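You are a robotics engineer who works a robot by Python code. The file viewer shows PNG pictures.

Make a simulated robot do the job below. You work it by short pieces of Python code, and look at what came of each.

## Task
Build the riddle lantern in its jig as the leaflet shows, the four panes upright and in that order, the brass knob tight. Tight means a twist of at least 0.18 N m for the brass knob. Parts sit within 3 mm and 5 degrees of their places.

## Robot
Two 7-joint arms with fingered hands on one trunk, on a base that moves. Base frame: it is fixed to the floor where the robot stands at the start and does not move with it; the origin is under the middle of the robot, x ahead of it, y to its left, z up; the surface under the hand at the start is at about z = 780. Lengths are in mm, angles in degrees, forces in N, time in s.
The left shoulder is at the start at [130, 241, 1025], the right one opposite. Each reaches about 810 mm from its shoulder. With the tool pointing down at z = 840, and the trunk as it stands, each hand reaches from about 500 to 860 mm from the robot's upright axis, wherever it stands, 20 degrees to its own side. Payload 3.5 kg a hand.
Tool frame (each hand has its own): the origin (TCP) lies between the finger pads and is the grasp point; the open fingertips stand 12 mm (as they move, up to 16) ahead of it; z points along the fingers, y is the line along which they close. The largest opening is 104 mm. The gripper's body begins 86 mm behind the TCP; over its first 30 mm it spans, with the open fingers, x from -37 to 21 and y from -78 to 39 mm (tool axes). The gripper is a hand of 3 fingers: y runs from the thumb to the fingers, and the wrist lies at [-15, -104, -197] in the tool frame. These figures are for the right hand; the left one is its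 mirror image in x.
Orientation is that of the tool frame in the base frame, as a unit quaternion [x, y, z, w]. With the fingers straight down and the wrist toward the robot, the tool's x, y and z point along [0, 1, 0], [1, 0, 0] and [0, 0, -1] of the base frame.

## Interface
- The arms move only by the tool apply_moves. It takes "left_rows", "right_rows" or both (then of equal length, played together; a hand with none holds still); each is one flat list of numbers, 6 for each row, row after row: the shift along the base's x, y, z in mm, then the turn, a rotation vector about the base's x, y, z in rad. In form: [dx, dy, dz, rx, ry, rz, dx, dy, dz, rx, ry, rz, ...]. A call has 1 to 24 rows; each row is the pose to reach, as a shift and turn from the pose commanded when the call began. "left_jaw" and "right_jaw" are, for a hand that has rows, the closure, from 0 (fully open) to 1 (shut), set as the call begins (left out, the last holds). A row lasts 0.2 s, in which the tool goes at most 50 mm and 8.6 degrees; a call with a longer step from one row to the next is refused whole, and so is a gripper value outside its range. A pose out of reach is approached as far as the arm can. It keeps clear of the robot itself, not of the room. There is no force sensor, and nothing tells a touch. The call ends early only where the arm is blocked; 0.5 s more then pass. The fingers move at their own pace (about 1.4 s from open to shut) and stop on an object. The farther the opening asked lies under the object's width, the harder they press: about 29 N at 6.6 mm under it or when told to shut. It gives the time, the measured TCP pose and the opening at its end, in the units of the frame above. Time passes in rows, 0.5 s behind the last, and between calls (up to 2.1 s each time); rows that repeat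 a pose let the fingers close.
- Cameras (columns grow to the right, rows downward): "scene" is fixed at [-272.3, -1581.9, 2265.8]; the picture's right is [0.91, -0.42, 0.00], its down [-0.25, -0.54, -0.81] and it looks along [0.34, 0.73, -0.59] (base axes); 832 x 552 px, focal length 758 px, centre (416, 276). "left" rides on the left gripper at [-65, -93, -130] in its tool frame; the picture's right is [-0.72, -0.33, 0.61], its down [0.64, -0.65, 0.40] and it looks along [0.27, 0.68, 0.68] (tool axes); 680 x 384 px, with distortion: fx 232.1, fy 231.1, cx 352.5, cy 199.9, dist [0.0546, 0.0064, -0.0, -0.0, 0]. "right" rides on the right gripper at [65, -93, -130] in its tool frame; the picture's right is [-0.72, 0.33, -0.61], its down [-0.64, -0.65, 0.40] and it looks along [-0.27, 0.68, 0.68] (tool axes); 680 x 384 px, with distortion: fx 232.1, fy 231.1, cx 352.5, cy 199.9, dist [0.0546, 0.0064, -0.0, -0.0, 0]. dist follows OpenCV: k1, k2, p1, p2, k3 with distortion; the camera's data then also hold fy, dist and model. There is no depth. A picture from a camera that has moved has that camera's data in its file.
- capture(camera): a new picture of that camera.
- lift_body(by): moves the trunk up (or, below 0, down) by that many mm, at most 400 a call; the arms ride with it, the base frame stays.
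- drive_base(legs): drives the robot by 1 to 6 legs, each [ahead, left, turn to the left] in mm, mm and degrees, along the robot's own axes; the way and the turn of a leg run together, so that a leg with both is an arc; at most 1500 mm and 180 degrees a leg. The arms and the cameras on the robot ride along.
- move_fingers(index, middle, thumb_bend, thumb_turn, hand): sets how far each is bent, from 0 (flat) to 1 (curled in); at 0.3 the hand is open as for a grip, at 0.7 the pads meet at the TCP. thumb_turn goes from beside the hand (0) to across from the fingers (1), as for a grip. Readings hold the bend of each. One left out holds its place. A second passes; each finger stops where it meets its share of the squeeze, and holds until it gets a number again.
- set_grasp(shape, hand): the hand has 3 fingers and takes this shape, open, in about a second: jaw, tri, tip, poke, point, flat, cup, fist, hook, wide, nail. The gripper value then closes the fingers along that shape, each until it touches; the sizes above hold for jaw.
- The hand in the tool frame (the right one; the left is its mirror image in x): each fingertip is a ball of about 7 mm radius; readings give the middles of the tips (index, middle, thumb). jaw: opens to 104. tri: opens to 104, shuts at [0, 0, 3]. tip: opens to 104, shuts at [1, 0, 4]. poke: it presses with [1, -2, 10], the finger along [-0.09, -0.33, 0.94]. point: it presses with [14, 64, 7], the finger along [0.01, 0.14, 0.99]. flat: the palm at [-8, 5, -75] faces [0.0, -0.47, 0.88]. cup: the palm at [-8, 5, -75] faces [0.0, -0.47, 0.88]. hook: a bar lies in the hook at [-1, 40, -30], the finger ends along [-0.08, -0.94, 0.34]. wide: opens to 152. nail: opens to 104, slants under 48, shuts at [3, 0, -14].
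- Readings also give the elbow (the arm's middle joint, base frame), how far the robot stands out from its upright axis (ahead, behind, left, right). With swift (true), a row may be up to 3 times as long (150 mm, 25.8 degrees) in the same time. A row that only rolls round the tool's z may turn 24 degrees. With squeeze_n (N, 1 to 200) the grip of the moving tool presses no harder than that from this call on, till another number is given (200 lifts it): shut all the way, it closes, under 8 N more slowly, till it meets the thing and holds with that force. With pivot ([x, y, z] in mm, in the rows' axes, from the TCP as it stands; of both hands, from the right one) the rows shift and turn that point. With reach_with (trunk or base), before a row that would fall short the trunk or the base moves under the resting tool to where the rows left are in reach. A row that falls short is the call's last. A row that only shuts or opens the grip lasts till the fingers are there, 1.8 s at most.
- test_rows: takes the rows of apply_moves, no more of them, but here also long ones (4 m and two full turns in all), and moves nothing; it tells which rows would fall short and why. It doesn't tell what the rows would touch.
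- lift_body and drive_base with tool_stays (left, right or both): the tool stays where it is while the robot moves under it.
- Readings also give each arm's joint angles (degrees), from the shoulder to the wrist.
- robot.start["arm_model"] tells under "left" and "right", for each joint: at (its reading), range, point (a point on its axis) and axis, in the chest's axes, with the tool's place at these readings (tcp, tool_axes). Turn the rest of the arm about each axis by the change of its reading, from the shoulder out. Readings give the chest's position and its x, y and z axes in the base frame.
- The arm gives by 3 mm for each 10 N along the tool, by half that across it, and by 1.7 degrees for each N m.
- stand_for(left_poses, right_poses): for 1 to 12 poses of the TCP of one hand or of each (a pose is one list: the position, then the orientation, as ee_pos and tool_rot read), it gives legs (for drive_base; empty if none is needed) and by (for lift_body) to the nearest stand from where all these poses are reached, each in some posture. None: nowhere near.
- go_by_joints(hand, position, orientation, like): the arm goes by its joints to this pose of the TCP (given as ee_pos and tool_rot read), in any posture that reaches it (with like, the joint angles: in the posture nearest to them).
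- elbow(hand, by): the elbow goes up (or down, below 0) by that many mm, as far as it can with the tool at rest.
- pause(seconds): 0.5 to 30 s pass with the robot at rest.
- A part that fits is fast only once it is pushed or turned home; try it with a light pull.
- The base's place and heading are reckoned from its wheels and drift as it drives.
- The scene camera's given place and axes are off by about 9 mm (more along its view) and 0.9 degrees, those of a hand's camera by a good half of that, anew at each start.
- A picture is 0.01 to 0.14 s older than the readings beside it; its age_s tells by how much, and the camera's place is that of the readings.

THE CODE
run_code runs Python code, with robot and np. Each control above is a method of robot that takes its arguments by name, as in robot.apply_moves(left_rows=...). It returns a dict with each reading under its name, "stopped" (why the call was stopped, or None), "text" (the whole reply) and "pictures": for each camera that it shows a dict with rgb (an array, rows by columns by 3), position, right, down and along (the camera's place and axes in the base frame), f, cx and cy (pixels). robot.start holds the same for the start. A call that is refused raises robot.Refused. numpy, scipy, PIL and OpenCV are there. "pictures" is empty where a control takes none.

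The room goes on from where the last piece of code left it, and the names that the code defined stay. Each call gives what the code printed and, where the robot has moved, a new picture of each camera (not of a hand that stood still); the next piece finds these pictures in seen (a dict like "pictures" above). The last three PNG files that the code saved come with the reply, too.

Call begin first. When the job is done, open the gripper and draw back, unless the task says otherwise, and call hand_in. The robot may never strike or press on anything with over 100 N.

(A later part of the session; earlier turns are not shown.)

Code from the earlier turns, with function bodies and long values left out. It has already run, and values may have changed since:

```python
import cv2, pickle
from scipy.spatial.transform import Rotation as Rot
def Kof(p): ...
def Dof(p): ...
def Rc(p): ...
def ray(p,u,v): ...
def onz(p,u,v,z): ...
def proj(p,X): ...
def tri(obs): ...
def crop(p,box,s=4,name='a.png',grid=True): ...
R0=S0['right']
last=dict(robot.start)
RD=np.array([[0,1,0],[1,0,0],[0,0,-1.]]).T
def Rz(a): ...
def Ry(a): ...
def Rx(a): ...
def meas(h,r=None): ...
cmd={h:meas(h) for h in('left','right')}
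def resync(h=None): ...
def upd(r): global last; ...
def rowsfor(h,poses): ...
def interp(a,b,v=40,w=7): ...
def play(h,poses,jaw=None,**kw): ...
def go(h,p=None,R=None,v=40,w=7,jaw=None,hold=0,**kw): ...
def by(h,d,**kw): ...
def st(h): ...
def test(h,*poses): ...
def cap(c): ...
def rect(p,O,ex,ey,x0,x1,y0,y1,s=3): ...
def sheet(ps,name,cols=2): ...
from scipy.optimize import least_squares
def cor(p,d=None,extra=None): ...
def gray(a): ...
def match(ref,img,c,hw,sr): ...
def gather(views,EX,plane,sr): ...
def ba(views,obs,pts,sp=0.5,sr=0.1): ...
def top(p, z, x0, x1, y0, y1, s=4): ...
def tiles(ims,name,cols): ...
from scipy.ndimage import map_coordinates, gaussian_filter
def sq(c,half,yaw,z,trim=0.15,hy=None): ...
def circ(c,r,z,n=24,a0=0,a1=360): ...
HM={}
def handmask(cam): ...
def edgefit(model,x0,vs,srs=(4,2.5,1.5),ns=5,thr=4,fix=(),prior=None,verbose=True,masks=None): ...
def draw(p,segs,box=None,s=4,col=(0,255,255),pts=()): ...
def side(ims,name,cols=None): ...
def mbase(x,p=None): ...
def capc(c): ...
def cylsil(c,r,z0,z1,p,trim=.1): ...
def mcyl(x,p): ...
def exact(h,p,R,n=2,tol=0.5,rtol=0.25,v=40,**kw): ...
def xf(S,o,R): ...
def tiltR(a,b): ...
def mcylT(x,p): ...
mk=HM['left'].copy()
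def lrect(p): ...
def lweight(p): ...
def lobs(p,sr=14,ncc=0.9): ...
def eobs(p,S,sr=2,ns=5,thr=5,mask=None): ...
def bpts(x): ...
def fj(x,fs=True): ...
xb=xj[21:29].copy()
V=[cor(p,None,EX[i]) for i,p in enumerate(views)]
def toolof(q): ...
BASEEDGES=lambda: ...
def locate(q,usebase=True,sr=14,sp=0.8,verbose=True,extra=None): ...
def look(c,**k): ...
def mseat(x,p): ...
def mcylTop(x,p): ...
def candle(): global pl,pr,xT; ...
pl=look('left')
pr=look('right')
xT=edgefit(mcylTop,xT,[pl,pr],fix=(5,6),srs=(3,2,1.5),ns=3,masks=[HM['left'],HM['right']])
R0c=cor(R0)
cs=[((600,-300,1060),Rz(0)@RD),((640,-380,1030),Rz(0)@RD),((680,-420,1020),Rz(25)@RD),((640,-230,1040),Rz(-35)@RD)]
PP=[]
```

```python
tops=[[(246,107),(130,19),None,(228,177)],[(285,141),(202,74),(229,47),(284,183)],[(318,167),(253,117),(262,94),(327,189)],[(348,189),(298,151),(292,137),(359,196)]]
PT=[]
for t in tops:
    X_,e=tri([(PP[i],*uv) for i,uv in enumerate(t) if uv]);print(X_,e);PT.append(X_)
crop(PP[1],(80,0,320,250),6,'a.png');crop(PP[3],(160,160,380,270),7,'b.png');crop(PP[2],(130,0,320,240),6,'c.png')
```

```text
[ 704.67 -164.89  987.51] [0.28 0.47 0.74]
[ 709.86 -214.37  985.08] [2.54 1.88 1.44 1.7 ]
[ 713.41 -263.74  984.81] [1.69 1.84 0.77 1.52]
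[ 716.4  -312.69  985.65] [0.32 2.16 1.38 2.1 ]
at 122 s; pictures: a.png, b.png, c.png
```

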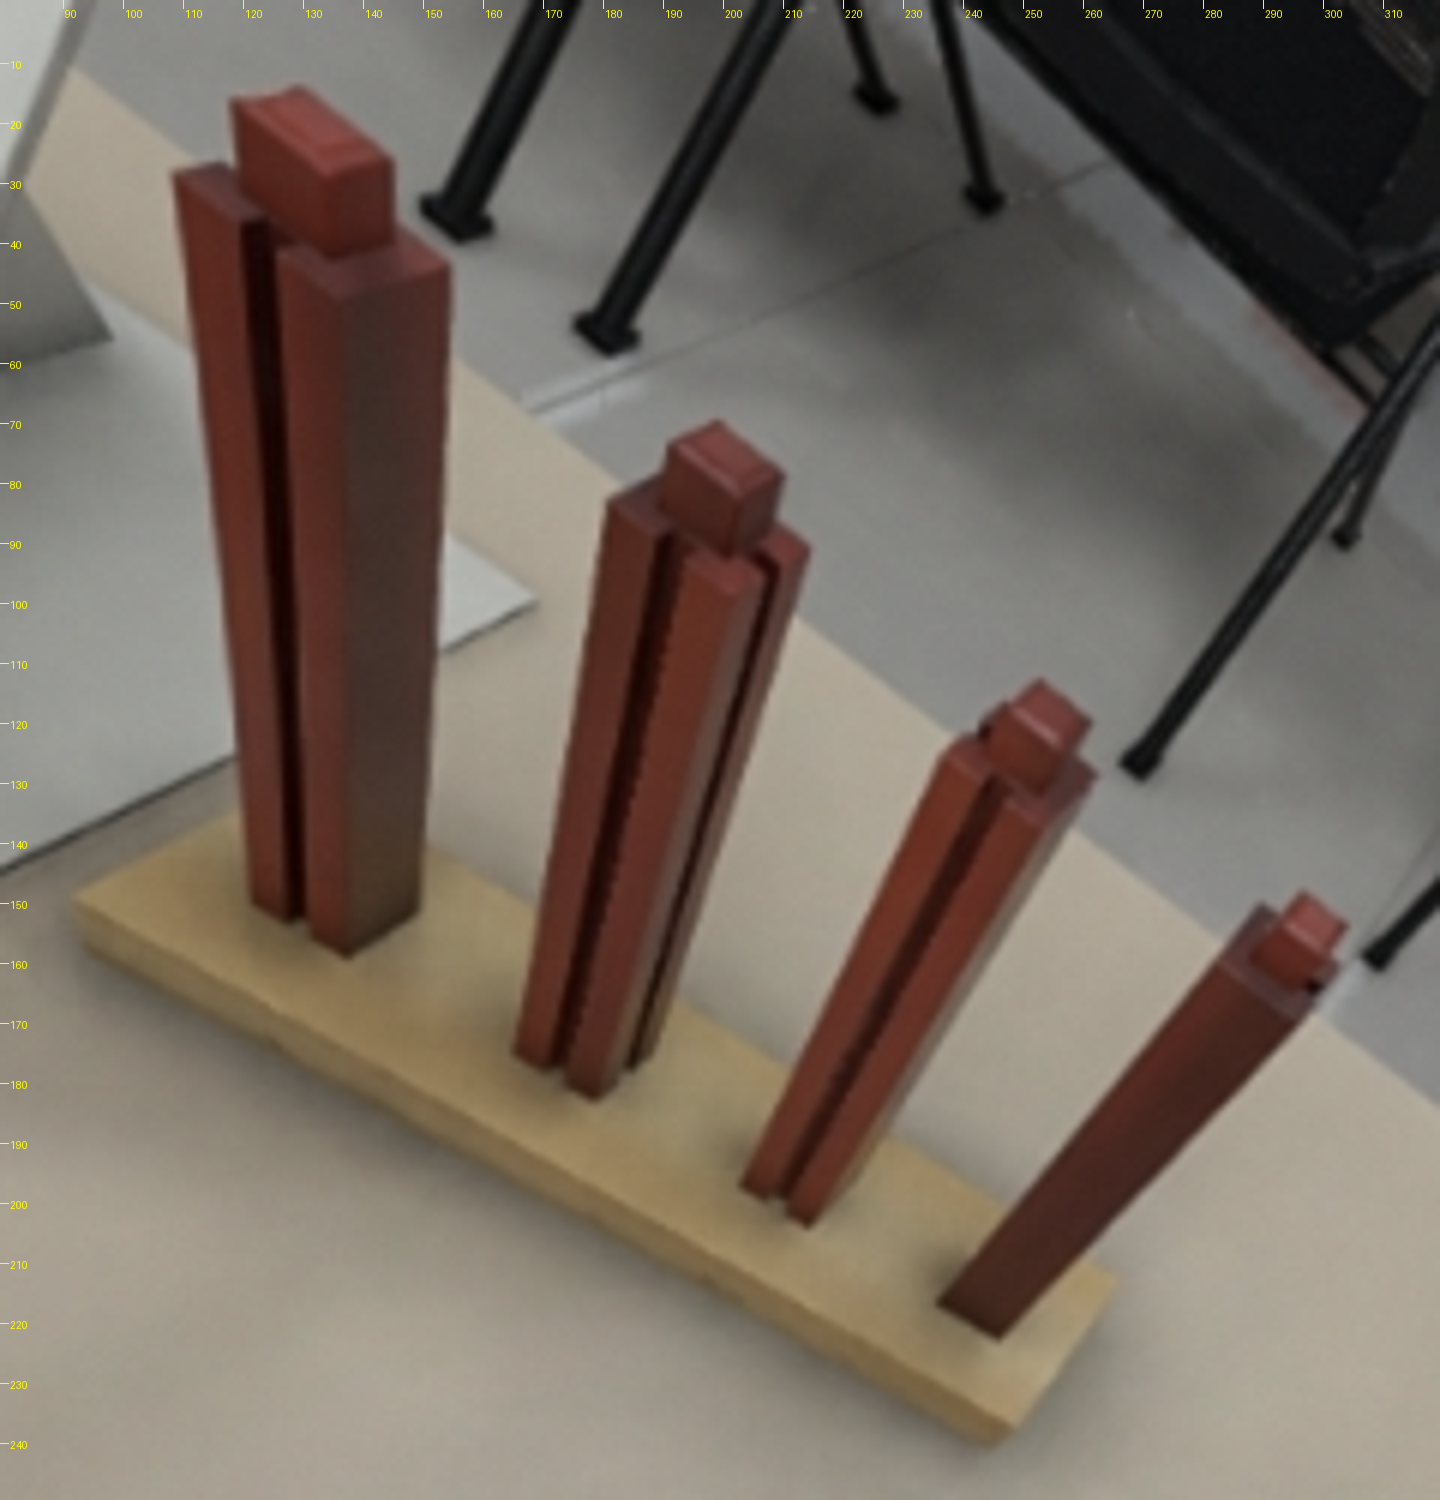

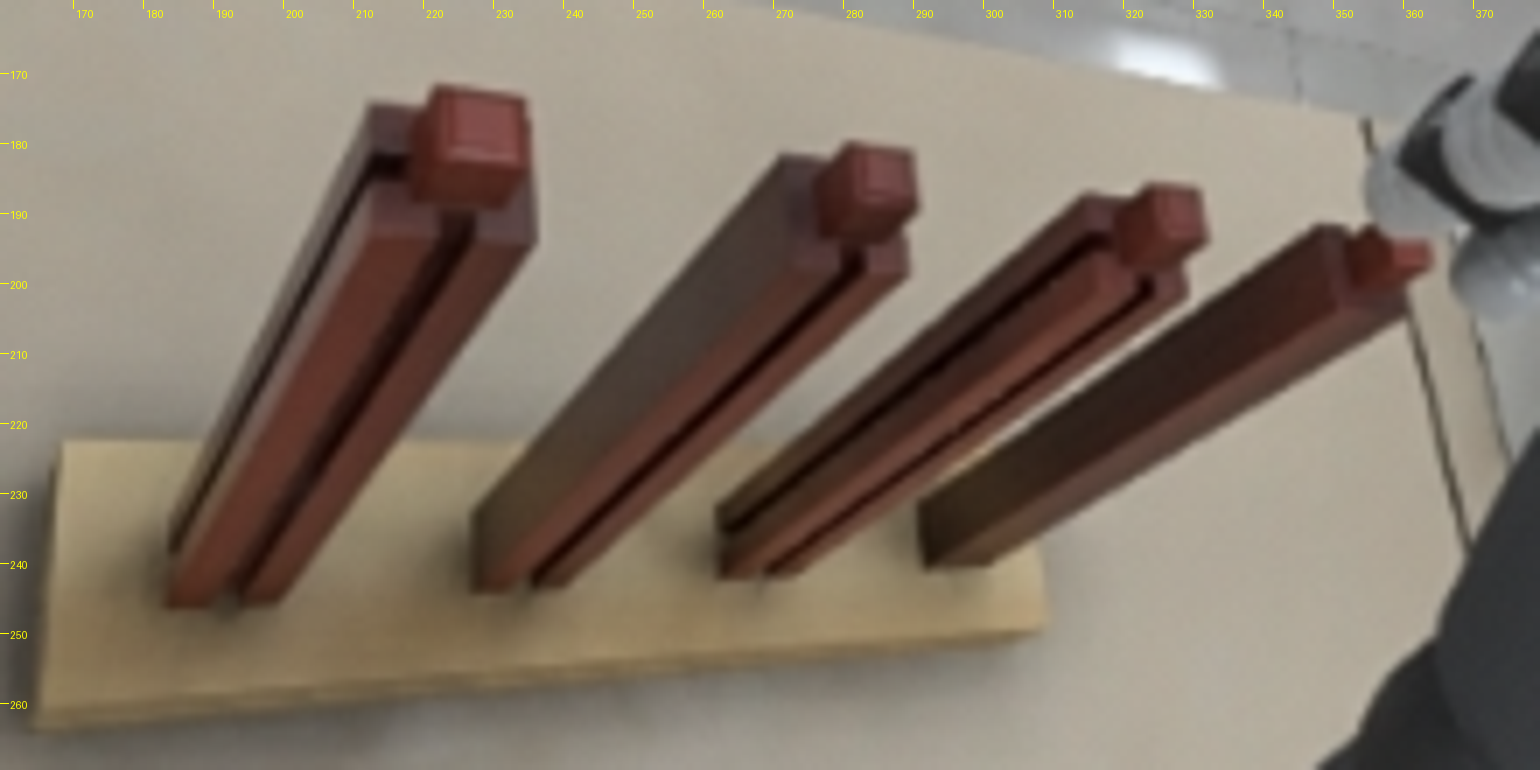

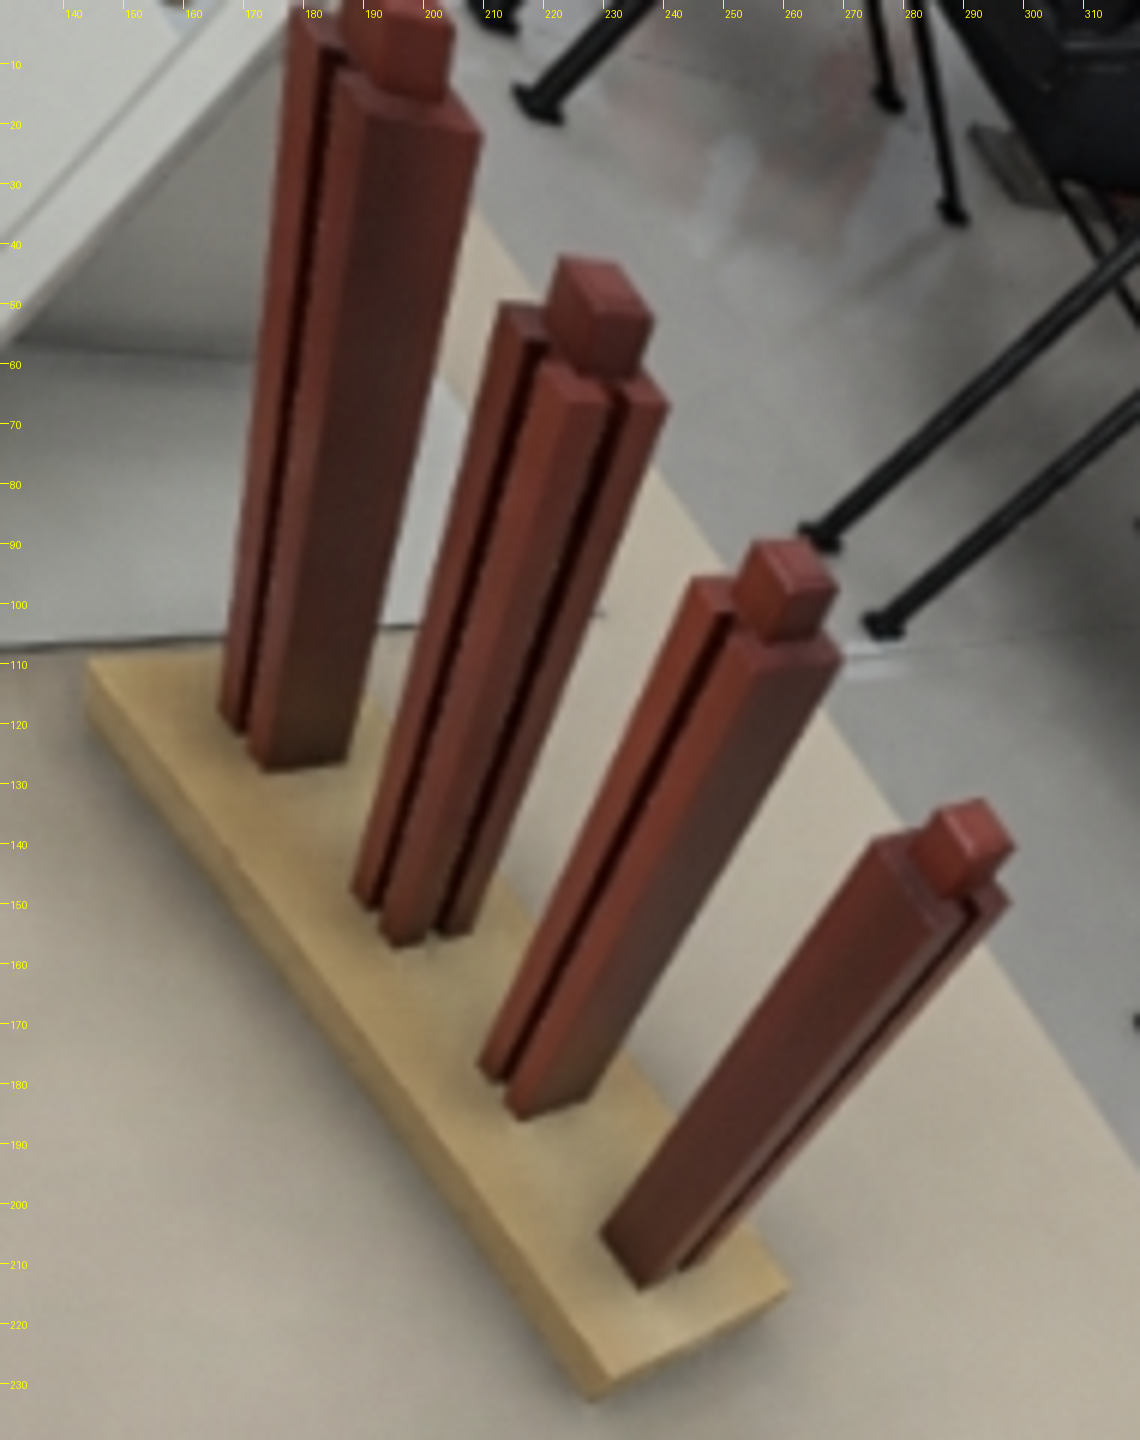

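```python
def boxedges(cam,lo,hi,trim=0.08,skip=(),nseg=1):
    lo=np.array(lo,float);hi=np.array(hi,float);S=[]
    for ax in range(3):
        a,b=[i for i in range(3) if i!=ax]
        for sa in(0,1):
            for sb in(0,1):
                va=(cam[a]>hi[a]) if sa else (cam[a]<lo[a]);vb=(cam[b]>hi[b]) if sb else (cam[b]<lo[b])
                if not(va or vb): continue
                if ax!=2 and (('top' in skip and sb==1) or ('bot' in skip and sb==0)): continue
                if ax==2 and 'vert' in skip: continue
                p0=np.zeros(3);p0[a]=(hi if sa else lo)[a];p0[b]=(hi if sb else lo)[b];p1=p0.copy();L=hi[ax]-lo[ax]
                k=nseg if L>60 else 1;tr=min(trim*L,4);ts=np.linspace(lo[ax]+tr,hi[ax]-tr,k+1)
                for i in range(k):
                    q0=p0.copy();q1=p0.copy();q0[ax]=ts[i];q1[ax]=ts[i+1];S.append((q0,q1))
    return S
def poseR(x): return tiltR(x[4],x[5])@Rz(x[3])
VC={}
def postedges(cam,h,L,t,tl,g,grooves,tenonb=0,top=True,zmax=None):
    S=boxedges(cam,(-h,-h,0),(h,h,L if zmax is None else zmax),nseg=4,skip=() if top else('top',))
    if top: S+=boxedges(cam,(-t,-t,L),(t,t,L+tl),skip=('bot',),trim=.2)
    if tenonb: S+=boxedges(cam,(-t,-t,-tenonb),(t,t,0),skip=('top',),trim=.2)
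    for gv in grooves:
        nn=np.array([*gv,0.]);tt=np.array([-gv[1],gv[0],0.])
        if cam@nn>h+0.15*np.linalg.norm(cam[:2]):
            zs=np.linspace(4,(L if zmax is None else zmax)-4,4)
            for s in(1,-1):
                for i in range(3): S.append((nn*h+tt*s*g/2+[0,0,zs[i]],nn*h+tt*s*g/2+[0,0,zs[i+1]]))
    return S
GR=[[(-1,0),(0,1)],[(-1,0),(0,-1)],[(-1,0),(0,1)],[(0,-1),(1,0)]]
def mkpost(x0,grooves,**kw):
    o0=np.array(x0[:3]);R0_=poseR(x0)
    def m(x,p):
        cam=R0_.T@(p['position']-o0)   # visibility from the first guess, so the edge list keeps its length
        return xf(postedges(cam,*x[6:11],grooves,**kw),np.array(x[:3]),poseR(x))
    return m
XP=[]
for i in range(4):
    x0=[PT[i][0],PT[i][1],797,4.5,0,0,9,178,5,10,4.4]
    x=edgefit(mkpost(x0,GR[i]),x0,PP,srs=(3,2,1.2),ns=3,fix=(4,5),masks=[HM['right']]*4)
    x=edgefit(mkpost(x,GR[i]),x,PP,srs=(1.5,1.2),ns=3,masks=[HM['right']]*4);XP.append(x)
side([draw(PP[k],sum([mkpost(XP[i],GR[i])(XP[i],PP[k]) for i in range(4)],[]),s=5) for k in(1,3)],'a.png',1)
```

```text
fit [ 705.03 -165.55  805.7     4.37    0.      0.      8.68  167.85    4.89   12.54    3.47] n 306 med 0.27 sd [0.05 0.05 0.65 0.31 0.03 0.67 0.06 0.19 0.15]
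fit [ 704.87 -165.56  806.45    4.39    0.01    0.11    8.69  167.11    4.97   12.34    3.45] n 302 med 0.22 sd [0.1  0.1  0.52 0.31 0.04 0.05 0.03 0.55 0.05 0.19 0.15]
Traceback (most recent call last):
  File "code38", line 40, in <module>
    x=edgefit(mkpost(x0,GR[i]),x0,PP,srs=(3,2,1.2),ns=3,fix=(4,5),masks=[HM['right']]*4)
  File "code13", line 42, in edgefit
    r=least_squares(f,x[free],loss='cauchy',f_scale=max(0.3,sr/6));x[free]=r.x
  File "code13", line 39, in f
    ok,e,n=O[vi];W,_=samp(xx,vi);r.append(((proj(p,W)-e)*n).sum(1)[ok])
                                            ~~~~~~~~~^~
ValueError: operands could not be broadcast together with shapes (66,2) (93,2)
at 122 s; pictures: none, as the robot has not moved
```

```python
def mkpost(x0,grooves,**kw):
    o0=np.array(x0[:3]);R0_=poseR(x0)
    def m(x,p):
        cam=R0_.T@(p['position']-o0);cam=cam.copy()
        for k in(0,1):
            if abs(cam[k])<9+0.12*np.linalg.norm(cam[:2]): cam[k]=0
        gr=[g for g in grooves if cam[:2]@np.array(g)>14+0.3*np.linalg.norm(cam[:2])]
        return xf(postedges(cam,*x[6:11],gr,**kw),np.array(x[:3]),poseR(x))
    return m
XP=[]
for i in range(4):
    x0=[PT[i][0],PT[i][1],806,4.4,0,0,8.7,167.5,5,12.3,3.6]
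    x=edgefit(mkpost(x0,GR[i]),x0,PP,srs=(3,2,1.2),ns=3,fix=(4,5),masks=[HM['right']]*4,verbose=False)
    x=edgefit(mkpost(x,GR[i]),x,PP,srs=(1.5,1.2),ns=3,masks=[HM['right']]*4);XP.append(x)
side([draw(PP[k],sum([mkpost(XP[i],GR[i])(XP[i],PP[k]) for i in range(4)],[]),s=5) for k in(1,3)],'a.png',1)
```

```text
fit [ 704.86 -165.58  806.46    4.34    0.01    0.11    8.69  167.16    4.98   12.29    3.39] n 289 med 0.23 sd [0.1  0.11 0.52 0.31 0.05 0.05 0.03 0.56 0.05 0.19 0.15]
fit [ 708.85 -214.62  806.73    5.      0.25    0.08    8.7   165.81    4.8    13.27    2.99] n 331 med 0.3 sd [0.12 0.11 0.6  0.41 0.06 0.06 0.04 0.64 0.06 0.23 0.17]
fit [ 713.02 -263.99  805.9     3.47    0.37   -0.04    8.68  166.81    4.84   13.11    3.05] n 314 med 0.27 sd [0.15 0.14 0.7  0.46 0.05 0.07 0.05 0.74 0.07 0.26 0.16]
fit [ 716.74 -314.11  805.02    4.26    0.23   -0.02    8.48  166.87    5.02   13.62   15.82] n 227 med 0.25 sd [0.18 0.16 0.58 0.67 0.08 0.11 0.06 0.67 0.09 0.29 0.71]
at 122 s; pictures: none, as the robot has not moved
```

View /workdir/runs/start0/a.png

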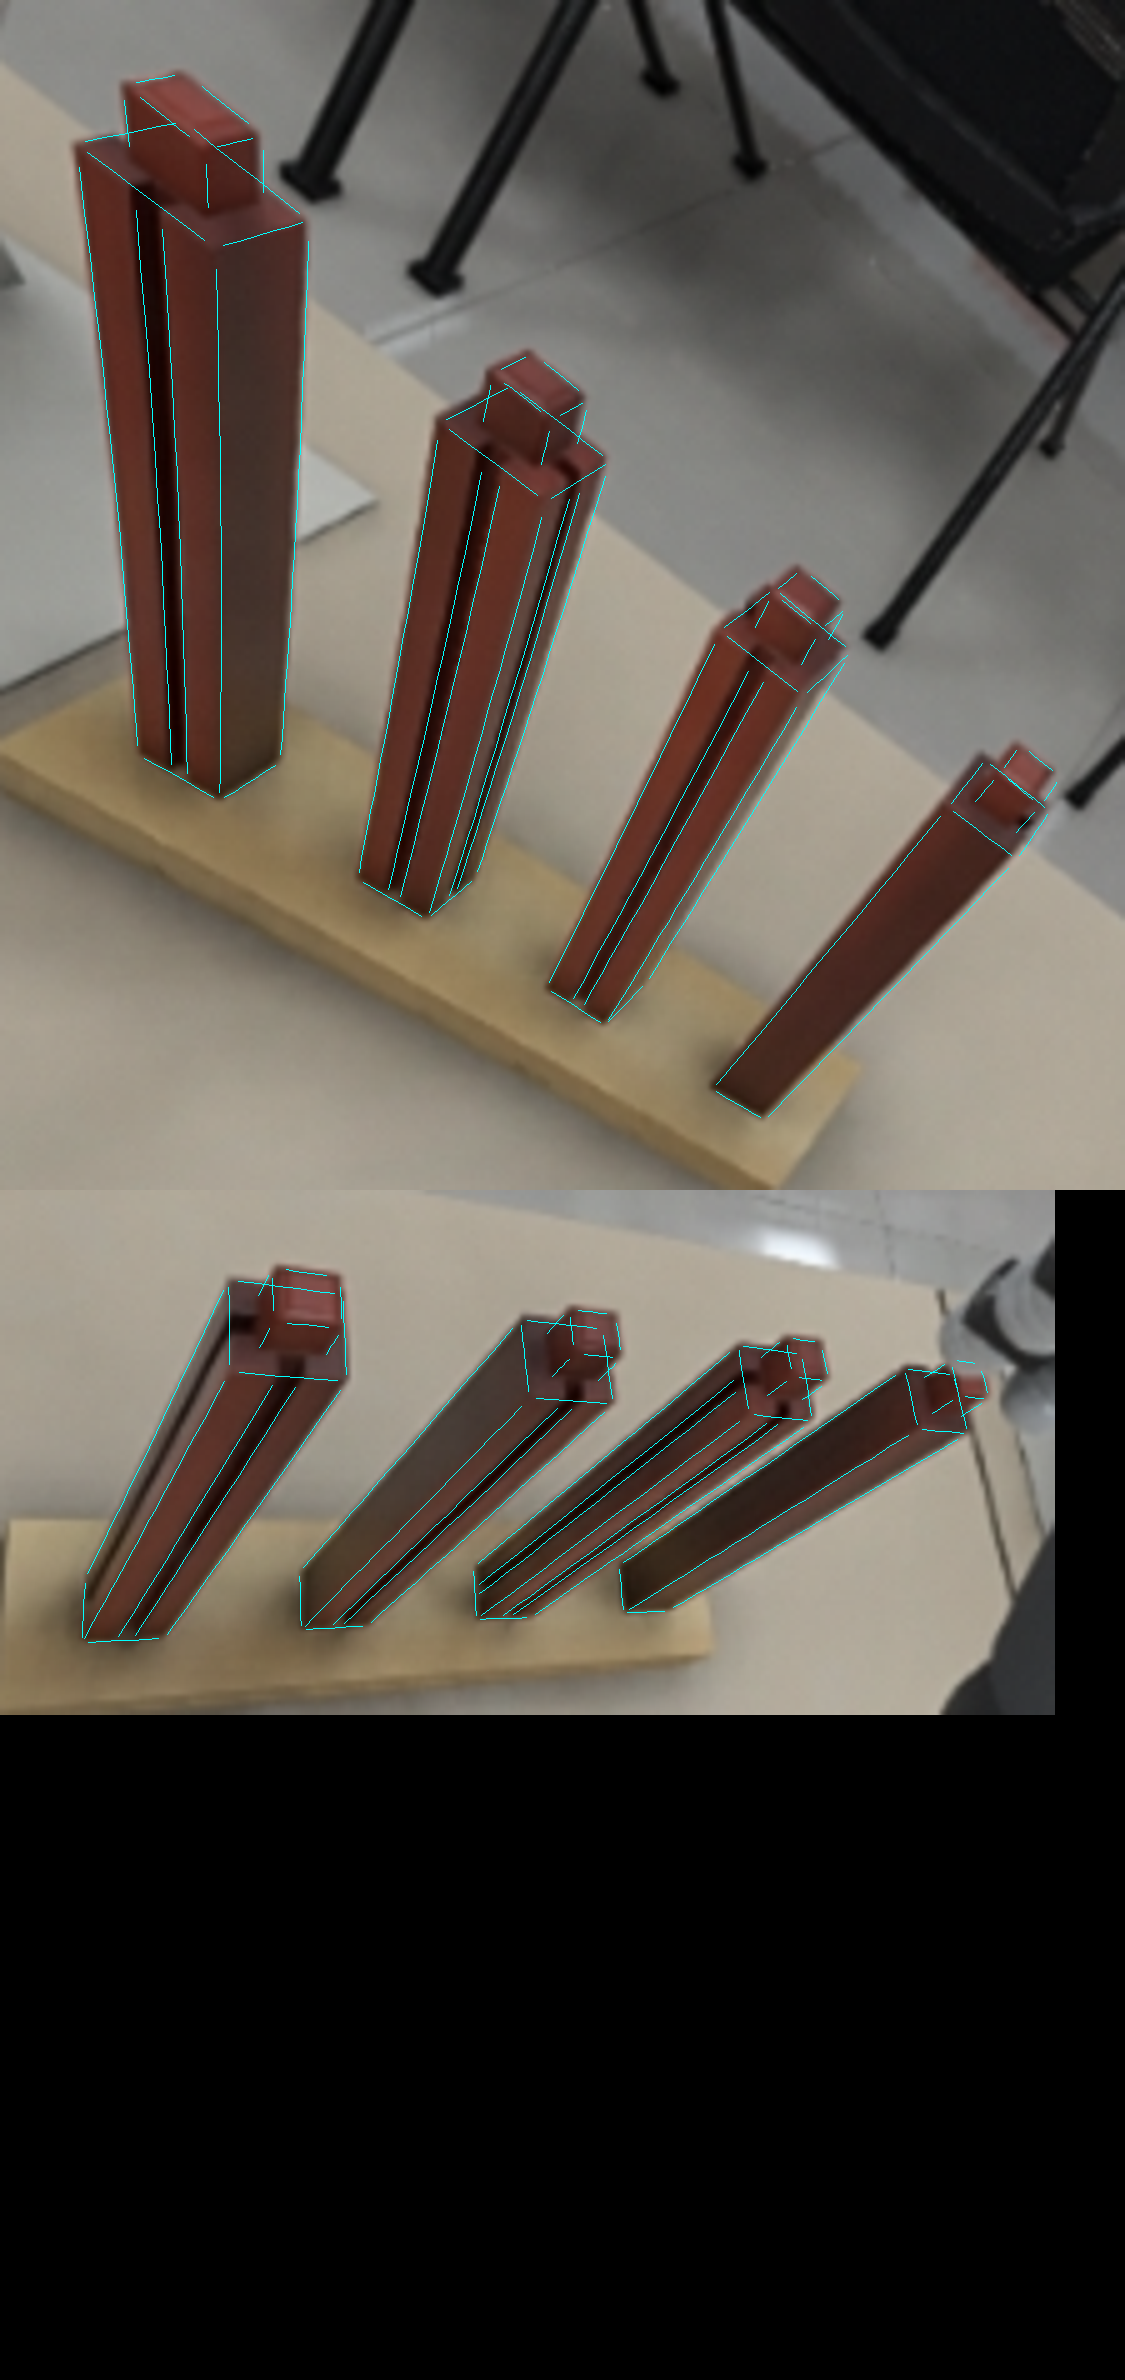

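```python
import inspect
GAM=1.0
def prep(p):
    k=('prep',GAM)
    r=p.get('raw',p)
    if k not in r: r[k]=[gaussian_filter((p['rgb'][...,c].astype(float)/255)**GAM*255*(1.3 if GAM==1 else 1),0.5) for c in range(3)]
    return r[k]
def findedges(p,W,D,sr,thr,mask):
    ims=prep(p);u=proj(p,W);d=proj(p,W+D*.1)-u;d/=np.linalg.norm(d,axis=1)[:,None]+1e-12;n=np.c_[-d[:,1],d[:,0]]
    ts=np.arange(-sr-.5,sr+.51,.125);g=0;prs=[0,0,0]
    for off in(-.7,0,.7):
        q=u[:,None]+d[:,None]*off+n[:,None]*ts[None,:,None]
        for c in range(3): prs[c]=prs[c]+map_coordinates(ims[c],[q[...,1],q[...,0]],order=1,mode='nearest')/3
    for pr in prs: g=g+(pr[:,8:]-pr[:,:-8])**2
    g=np.sqrt(g/3);tt=ts[4:-4];k=g.argmax(1);gm=g.max(1)
    w=np.clip(g-0.7*gm[:,None],0,None)*(np.abs(tt[None]-tt[k][:,None])<1.2);te=(w*tt).sum(1)/(w.sum(1)+1e-9)
    H,Wd=p['rgb'].shape[:2]
    ok=(gm>thr)&(k>0)&(k<len(tt)-1)&(u[:,0]>4)&(u[:,0]<Wd-4)&(u[:,1]>4)&(u[:,1]<H-4)&((W-p['position'])@p['along']>10)
    if mask is not None: ok&=~mask[np.clip(u[:,1],0,H-1).astype(int),np.clip(u[:,0],0,Wd-1).astype(int)]
    return ok,u+n*te[:,None],n,gm
def samp(S,ns):
    S=np.array(S);t=(np.arange(ns)+.5)/ns;W=(S[:,0,None]+(S[:,1]-S[:,0])[:,None]*t[None,:,None]).reshape(-1,3)
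    D=np.repeat(S[:,1]-S[:,0],ns,0);return W,D/np.linalg.norm(D,axis=1)[:,None]
def edgefit(model,x0,vs,srs=(4,2.5,1.5),ns=3,thr=3.5,fix=(),prior=None,verbose=True,masks=None):
    x=np.array(x0,float);free=[i for i in range(len(x)) if i not in fix]
    for sr in srs:
        O=[findedges(p,*samp(model(x,p),ns),sr,thr,masks[i] if masks is not None else HM.get(p.get('cam'))) for i,p in enumerate(vs)]
        def f(y):
            xx=x.copy();xx[free]=y;r=[]
            for p,(ok,e,n,gm) in zip(vs,O): r.append((((proj(p,samp(model(xx,p),ns)[0])-e)*n).sum(1)*np.clip(gm/15,.35,1))[ok])
            return np.concatenate(r)
        fs=max(0.25,sr/6)
        def f2(y):
            r=f(y);r=np.sign(r)*fs*np.sqrt(np.log1p((r/fs)**2))
            if prior is not None: r=np.r_[r,((y-np.array(x0,float)[free])/np.array(prior)[free])*0.3]
            return r
        r=least_squares(f2,x[free],max_nfev=40);x[free]=r.x
    if verbose:
        try: sd=np.sqrt(np.diag(np.linalg.inv(r.jac.T@r.jac)))*0.25
        except Exception: sd=None
        print('fit',x,'n',[int(o[0].sum()) for o in O],'med',round(np.median(np.abs(f(x[free]))),2),'sd',sd)
    return x
for GAM in(0.5,1.0,2.0):
    print(GAM);edgefit(mbase,xb,[V[i] for i in(3,4,5,7,10,13,15,17,19,20)],srs=(2,1.5));edgefit(mkpost(XP[0],GR[0]),XP[0],PP,srs=(1.5,1.2))
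GAM=1.0
RY=Rz(4.4)@RD
def postgrasp(x,R,dz=22): return np.array([x[0],x[1],973-dz])+R@np.array([2.3,0,0])
g=postgrasp(XP[0],RY)
test('right',(g+[0,0,70],RY),(g,RY),((533,-63,985),RY))
go('right',g+[-20,-20,90],RY,v=25,jaw=0.5);go('right',g+[0,0,65],v=15,hold=1)
p=look('right',usebase=False);st('right');print(last['right_fingertips'])
x=edgefit(mkpost(XP[0],GR[0]),XP[0],[p],fix=(2,4,5,6,7,8,9,10),srs=(3,2,1.2))
draw(p,mkpost(x,GR[0])(x,p),s=6).save('b.png')
```

```text
0.5
fit [473.12  -7.88 819.47   4.3  120.36  10.14  20.11  80.2 ] n [96, 66, 96, 81, 81, 68, 81, 78, 81, 94] med 0.17 sd [0.02 0.02 0.06 0.02 0.04 0.03 0.02 0.03]
fit [ 704.83 -165.61  806.75    4.29   -0.01    0.13    8.68  166.85    5.     12.25    3.32] n [69, 77, 66, 75] med 0.21 sd [0.08 0.08 0.34 0.25 0.04 0.04 0.02 0.38 0.04 0.16 0.11]
1.0
fit [473.12  -7.87 819.64   4.31 120.3   10.54  20.24  80.17] n [96, 66, 96, 81, 81, 68, 81, 78, 81, 94] med 0.14 sd [0.02 0.02 0.06 0.01 0.04 0.03 0.02 0.03]
fit [ 704.84 -165.6   806.56    4.03    0.      0.15    8.73  167.15    5.06   12.15    3.68] n [70, 81, 66, 80] med 0.19 sd [0.07 0.07 0.34 0.22 0.03 0.04 0.02 0.38 0.04 0.15 0.11]
2.0
fit [473.15  -7.9  819.71   4.33 120.3   11.01  20.37  80.15] n [96, 67, 96, 81, 81, 66, 78, 77, 81, 92] med 0.11 sd [0.02 0.02 0.06 0.02 0.04 0.03 0.02 0.04]
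fit [ 704.99 -165.53  804.49    3.73    0.05    0.1     8.83  169.22    5.18   12.23    4.03] n [69, 64, 66, 74] med 0.16 sd [0.09 0.08 0.38 0.3  0.04 0.04 0.02 0.42 0.04 0.19 0.16]
every row is in reach
right fingertips at the last pose, as now bent (base frame): [[590.0, -54.0, 983.0], [592.0, -71.0, 982.0], [473.0, -68.0, 984.0]]
right loc n 32 E [ 0.06 -1.48 -0.83] [ 0.06 -0.05 -0.01] tool [ 704.32 -165.18 1017.27] cmd [ 704.68 -163.29 1016.  ]
right pos [ 703.2 -163.8 1017.7] err [-1.48 -0.51  1.7 ] roterr [-0.32 -0.01 -0.27] gap 51.6 j [91.1, 18.6, -52.6, 63.2, 45.6, -83.0, 28.3] t 125.0
[[6.7, 33.0, 4.3], [-11.1, 32.6, 4.0], [-0.6, -33.3, 3.6]]
fit [ 705.48 -165.66  806.46    5.1     0.01    0.11    8.69  167.16    4.98   12.29    3.39] n [94] med 0.16 sd [0.1  0.06 0.51]
at 125 s; pictures: scene, right, b.png
```

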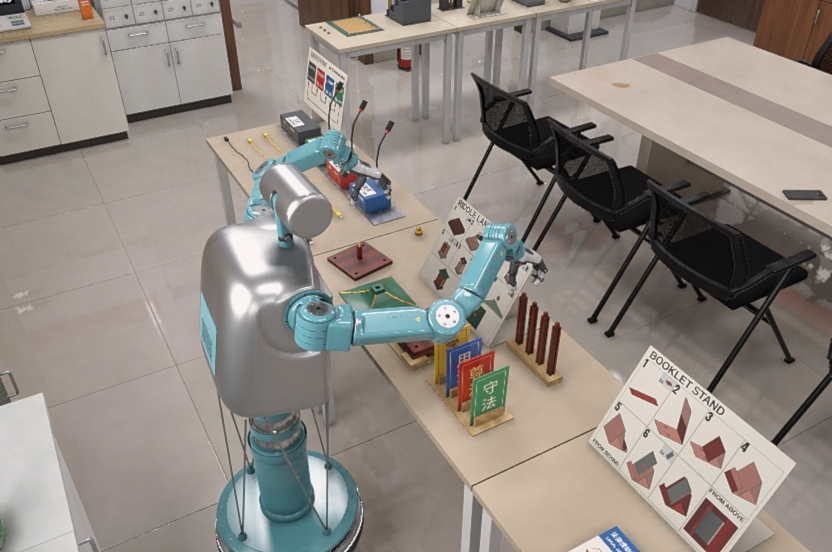

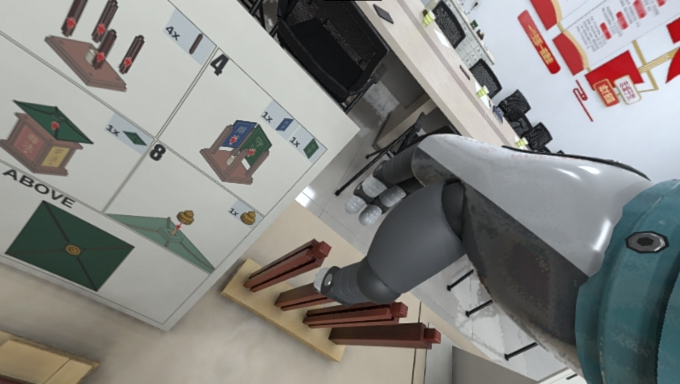

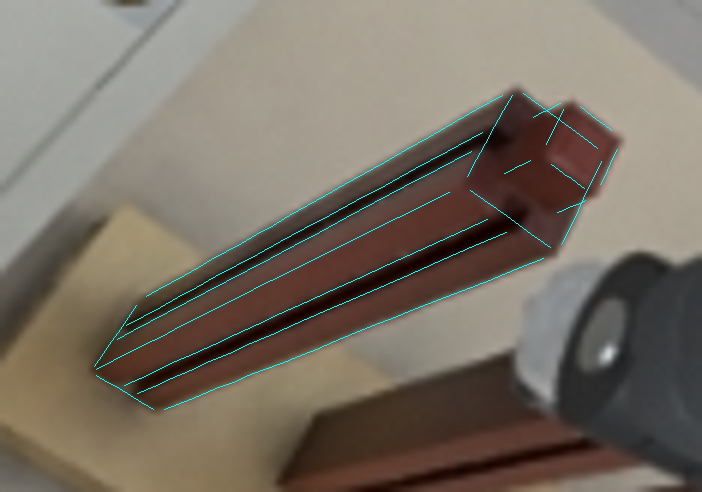

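```python
GAM=2.0
PD=[8.85,170,5.1,12,4.0]
xb=edgefit(mbase,xb,[V[i] for i in(2,3,4,5,7,8,10,11,13,15,17,19,20)],srs=(2,1.5),thr=2)
def eobs(p,S,sr=2,ns=5,thr=3,mask=None):
    W,D=samp(S,ns);ok,e,n,gm=findedges(p,W,D,sr,thr,mask);return ok,W,e,n
for i in range(4): XP[i]=np.r_[XP[i][:2],803.6,4.3,0,0,PD]
def vgo(h,q,p,R,**k):
    """move so that the tool, as located in picture q, comes to (p,R)"""
    tp,tR=q['T'];return go(h,cmd[h][0]+(np.array(p,float)-tp),(R@tR.T)@cmd[h][1],**k)
x=edgefit(mkpost(XP[0],GR[0]),XP[0],[p]+PP,fix=(2,4,5,6,7,8,9,10),srs=(2,1.2),thr=2);XP[0]=x
g=postgrasp(XP[0],RY)
vgo('right',p,g+[0,0,20],RY,v=12,hold=1);p=look('right',usebase=False)
vgo('right',p,g,RY,v=8,hold=1);p=look('right',usebase=False);print(g)
x=edgefit(mkpost(XP[0],GR[0]),XP[0],[p],fix=(2,4,5,6,7,8,9,10),srs=(2,1.2),thr=2)
draw(p,mkpost(x,GR[0])(x,p),s=6).save('b.png')
```

```text
fit [473.12  -7.9  819.75   4.32 120.27  11.03  20.36  80.16] n [45, 96, 66, 96, 81, 80, 81, 63, 67, 80, 78, 81, 94] med 0.11 sd [0.02 0.02 0.05 0.01 0.03 0.03 0.02 0.04]
fit [ 705.27 -165.53  803.6     3.67    0.      0.      8.85  170.      5.1    12.      4.  ] n [82, 69, 71, 68, 75] med 0.18 sd [0.03 0.03 0.27]
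right loc n 23 E [ 0.17 -0.72  0.41] [ 0.02 -0.08  0.04] tool [ 705.57 -165.14  970.98] cmd [ 705.46 -161.35  969.73]
right loc n 23 E [-0.88 -2.37  0.88] [ 0.04 -0.12 -0.  ] tool [ 703.8  -161.64  950.46] cmd [ 704.98 -159.45  949.75]
[ 705.09 -163.24  951.  ]
fit [ 705.91 -165.63  803.6     4.55    0.      0.      8.85  170.      5.1    12.      4.  ] n [70] med 0.07 sd [0.24 0.13 0.58]
at 127 s; pictures: scene, right, b.png
```

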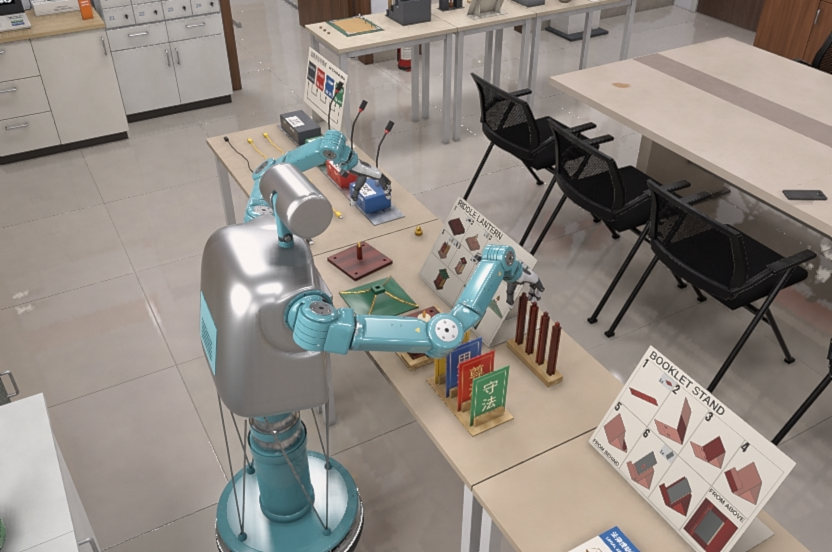

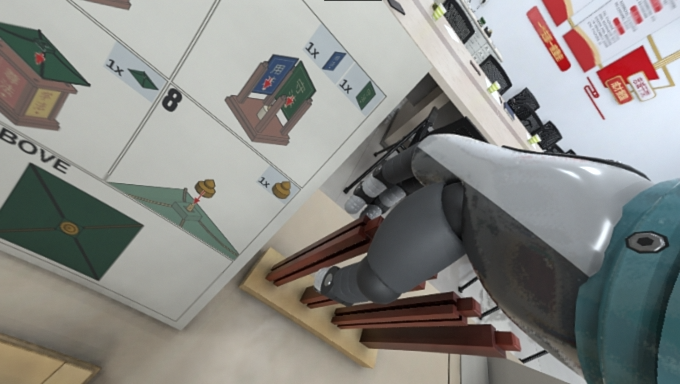

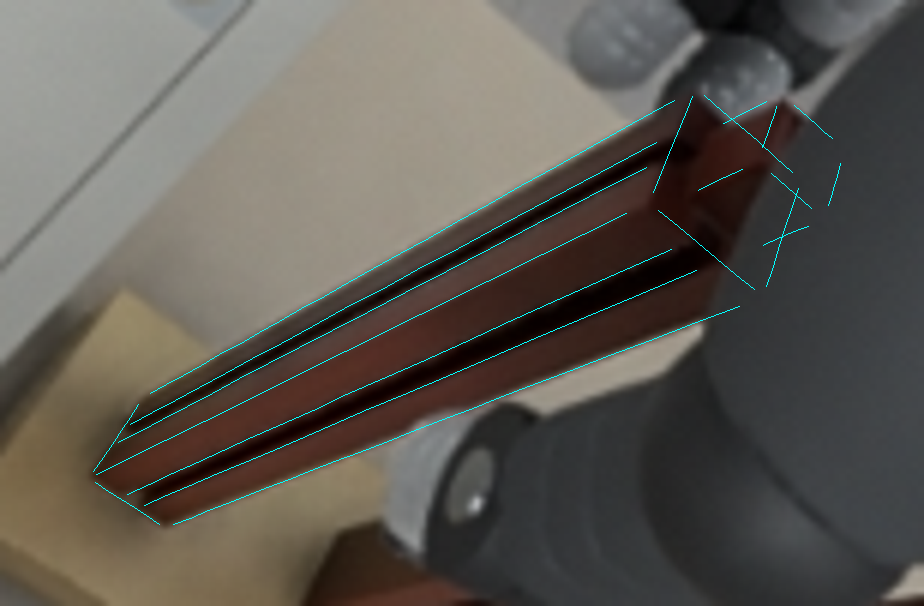

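```python
def intool(q,x):
    tp,tR=q['T'];R=poseR(x);top_=np.array(x[:3])+R@[0,0,tp[2]-x[2]]
    return tR.T@(top_-tp)
by('right',(1.6,-1.2,0),hold=1);p=look('right',usebase=False)
x=edgefit(mkpost(XP[0],GR[0]),XP[0],[p],fix=(2,4,5,6,7,8,9,10),srs=(2,1.2),thr=2);print(intool(p,x))
go('right',jaw=1.0,squeeze_n=20,hold=3);st('right');print(last['right_fingertips'])
p=look('right',usebase=False)
HMR=HM['right'].copy();m_=np.zeros((384,680),np.uint8);cv2.fillPoly(m_,[np.array([(326,245),(350,228),(400,200),(420,290),(380,310),(335,285)])],1);HMR|=m_>0
x=edgefit(mkpost(XP[0],GR[0]),XP[0],[p],fix=(2,6,7,8,9,10),srs=(2,1.2),thr=2,masks=[HMR],prior=[1,1,1,2,1,1,1,1,1,1,1]);print(intool(p,x))
draw(p,mkpost(x,GR[0])(x,p),s=6).save('b.png')
```

```text
right loc n 22 E [-0.46 -1.21  0.33] [ 0.14 -0.08  0.06] tool [ 705.91 -162.77  950.02] cmd [ 706.58 -160.65  949.75]
fit [ 706.01 -165.74  803.6     4.54    0.      0.      8.85  170.      5.1    12.      4.  ] n [73] med 0.1 sd [0.22 0.12 0.56]
[-2.97 -0.15 -0.02]
right pos [ 706.1 -162.6  948.9] err [-0.48 -1.95 -0.85] roterr [-0.12  0.11  0.02] gap 11.1 j [83.6, 19.4, -53.2, 64.6, 43.0, -76.7, 29.3] t 130.0
[[7.5, 11.0, 4.2], [-10.1, 11.7, 3.5], [-0.6, -16.0, 3.1]]
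right loc n 22 E [-0.44 -1.3   0.34] [ 0.16 -0.09  0.07] tool [ 705.99 -162.86  950.01] cmd [ 706.58 -160.65  949.75]
fit [ 705.49 -165.67  803.6     6.31    0.09   -0.72    8.85  170.      5.1    12.      4.  ] n [57] med 0.06 sd [0.24 0.17 0.62 0.18 0.35]
[-2.84 -2.57 -0.01]
at 130 s; pictures: scene, right, b.png
```

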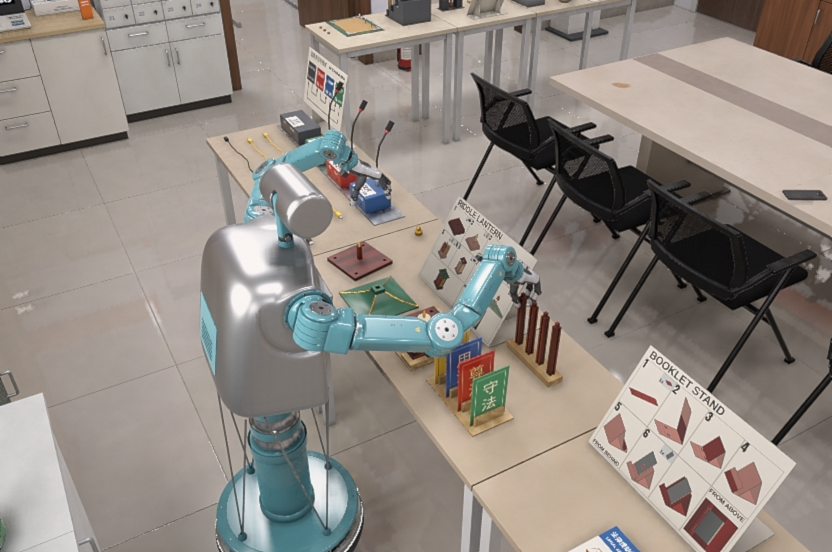

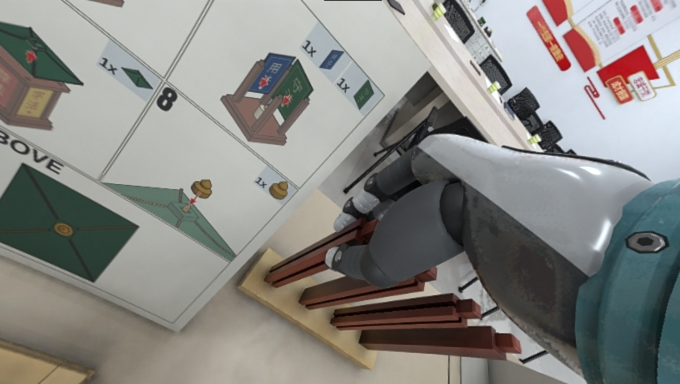

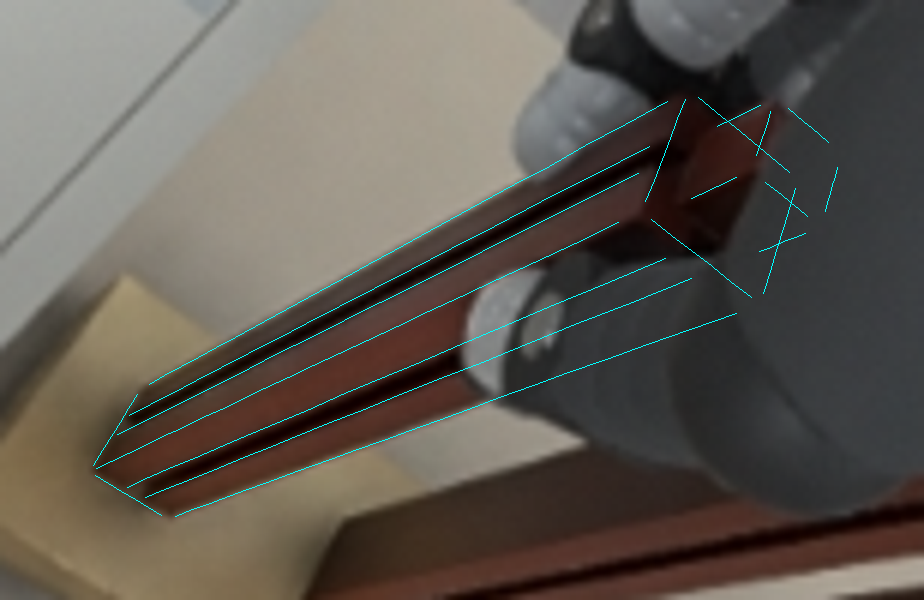

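```python
by('right',(2,0,3),v=2);by('right',(0,0,17),v=4);by('right',(0,0,30),v=10,hold=1)
p=look('right',usebase=False);st('right');print(last['right_fingertips'])
x0=x.copy();x0[2]+=p['T'][0][2]-950;x0[5]=0;x0[0]=705.6
x=edgefit(mkpost(x0,GR[0],tenonb=12),x0,[p],fix=(2,6,7,8,9,10),srs=(4,2,1.2),thr=2,masks=[HMR],prior=[3,3,1,2,2,2,1,1,1,1,1]);print(intool(p,x))
draw(p,mkpost(x,GR[0],tenonb=12)(x,p),s=6).save('b.png')
```

```text
right loc n 30 E [ 0.42 -0.76  0.09] [ 0.04 -0.13  0.04] tool [ 707.46 -162.28 1000.7 ] cmd [ 708.58 -160.65  999.75]
right pos [ 706.7 -159.7 1000.3] err [-1.88  0.95  0.55] roterr [-0.12  0.11  0.02] gap 11.1 j [89.9, 18.6, -53.5, 62.4, 46.2, -80.6, 28.2] t 133.2
[[7.5, 11.0, 4.2], [-10.1, 11.7, 3.5], [-0.6, -16.0, 3.1]]
fit [ 705.71 -168.07  854.3     7.34   -1.1    -0.32    8.85  170.      5.1    12.      4.  ] n [71] med 0.1 sd [0.13 0.12 0.54 0.15 0.31]
[-2.75 -2.8   0.01]
at 133 s; pictures: scene, right, b.png
```

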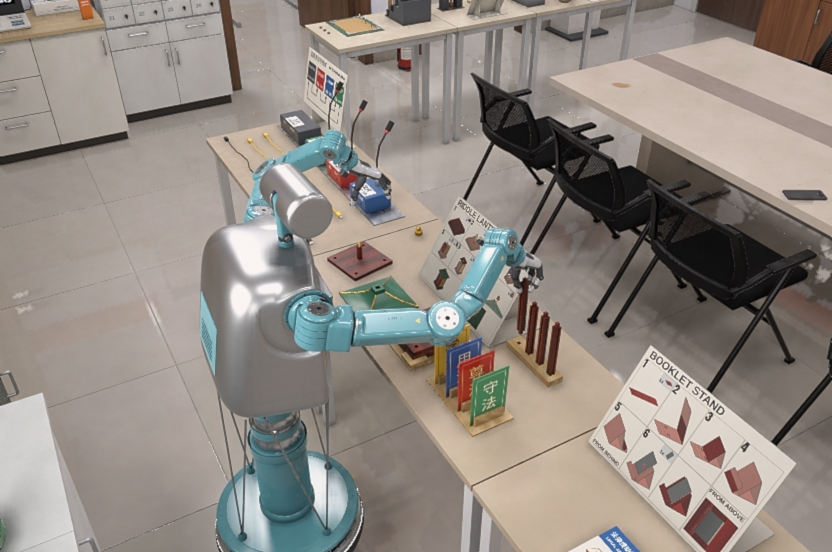

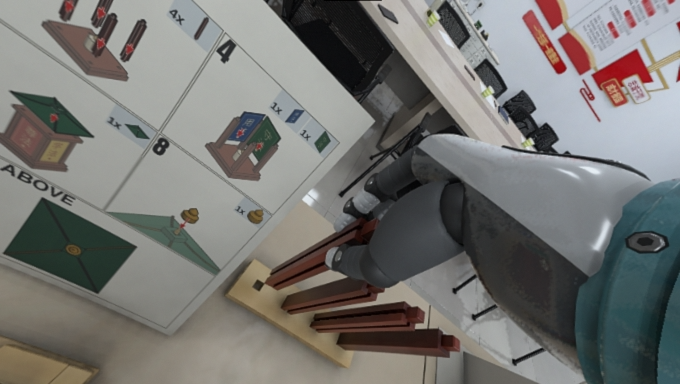

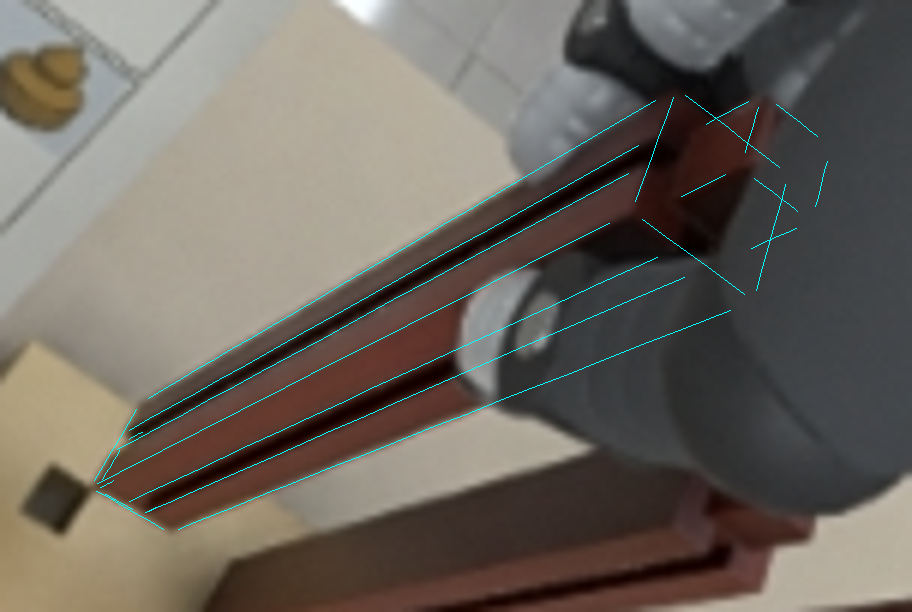

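```python
def hole(sx,sy): return np.r_[xb[:2]+Rz(xb[3])[:2,:2]@np.array([sx,sy])*60.05,xb[2]]
H1=hole(1,-1);print(H1)
def relpose(q,x):
    tp,tR=q['T'];return tR.T@(np.array(x[:3])-tp),tR.T@poseR(x)
def xfrom(o,R,rest):
    z=R[:,2];ax=np.cross([0,0,1],z);s=np.linalg.norm(ax);rv=ax/s*np.arcsin(s) if s>1e-9 else np.zeros(3)
    Ry_=Rot.from_rotvec(rv).as_matrix().T@R
    return np.r_[o,np.degrees(np.arctan2(Ry_[1,0],Ry_[0,0])),np.degrees(rv[:2]),rest]
def predict(q,rel,rest):
    tp,tR=q['T'];return xfrom(tp+tR@rel[0],tR@rel[1],rest)
REL=relpose(p,x)
go('right',(620,-155,1010),v=20);go('right',(539,-58,1000),v=20,hold=1)
RL=Rz(-25)@Ry(-10)@RD
test('left',((490,150,900),RL))
go('left',(470,200,960),RL,v=35);go('left',(490,150,900),RL,v=25,hold=1);print(last['left_elbow'],last['right_elbow'])
pr=look('right');pl=look('left')
x0=predict(pr,REL,PD);print(x0)
m=mkpost(x0,GR[0],tenonb=12)
side([draw(p,m(x0,p)+sq(H1,5.5,xb[3],xb[2],0),s=5) for p in(pl,pr)],'b.png')
```

```text
[537.52 -63.25 819.75]
every row is in reach
left fingertips at the last pose, as now bent (base frame): [[540.0, 121.0, 908.0], [548.0, 136.0, 907.0], [437.0, 175.0, 888.0]]
[246.2, 465.1, 1014.1] [369.0, -321.4, 1067.7]
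right loc n 59 E [-0.8  -0.57 -0.14] [ 0.03  0.08 -0.1 ] tool [ 539.18  -58.6  1003.02] cmd [ 539.  -58. 1000.]
left loc n 51 E [-0.    0.16  0.37] [ 0.1   0.17 -0.01] tool [489.46 151.32 900.78] cmd [490. 150. 900.]
[537.38 -64.6  856.63   7.21  -1.18  -0.3    8.85 170.     5.1   12.     4.  ]
at 140 s; pictures: scene, right, left, b.png
```

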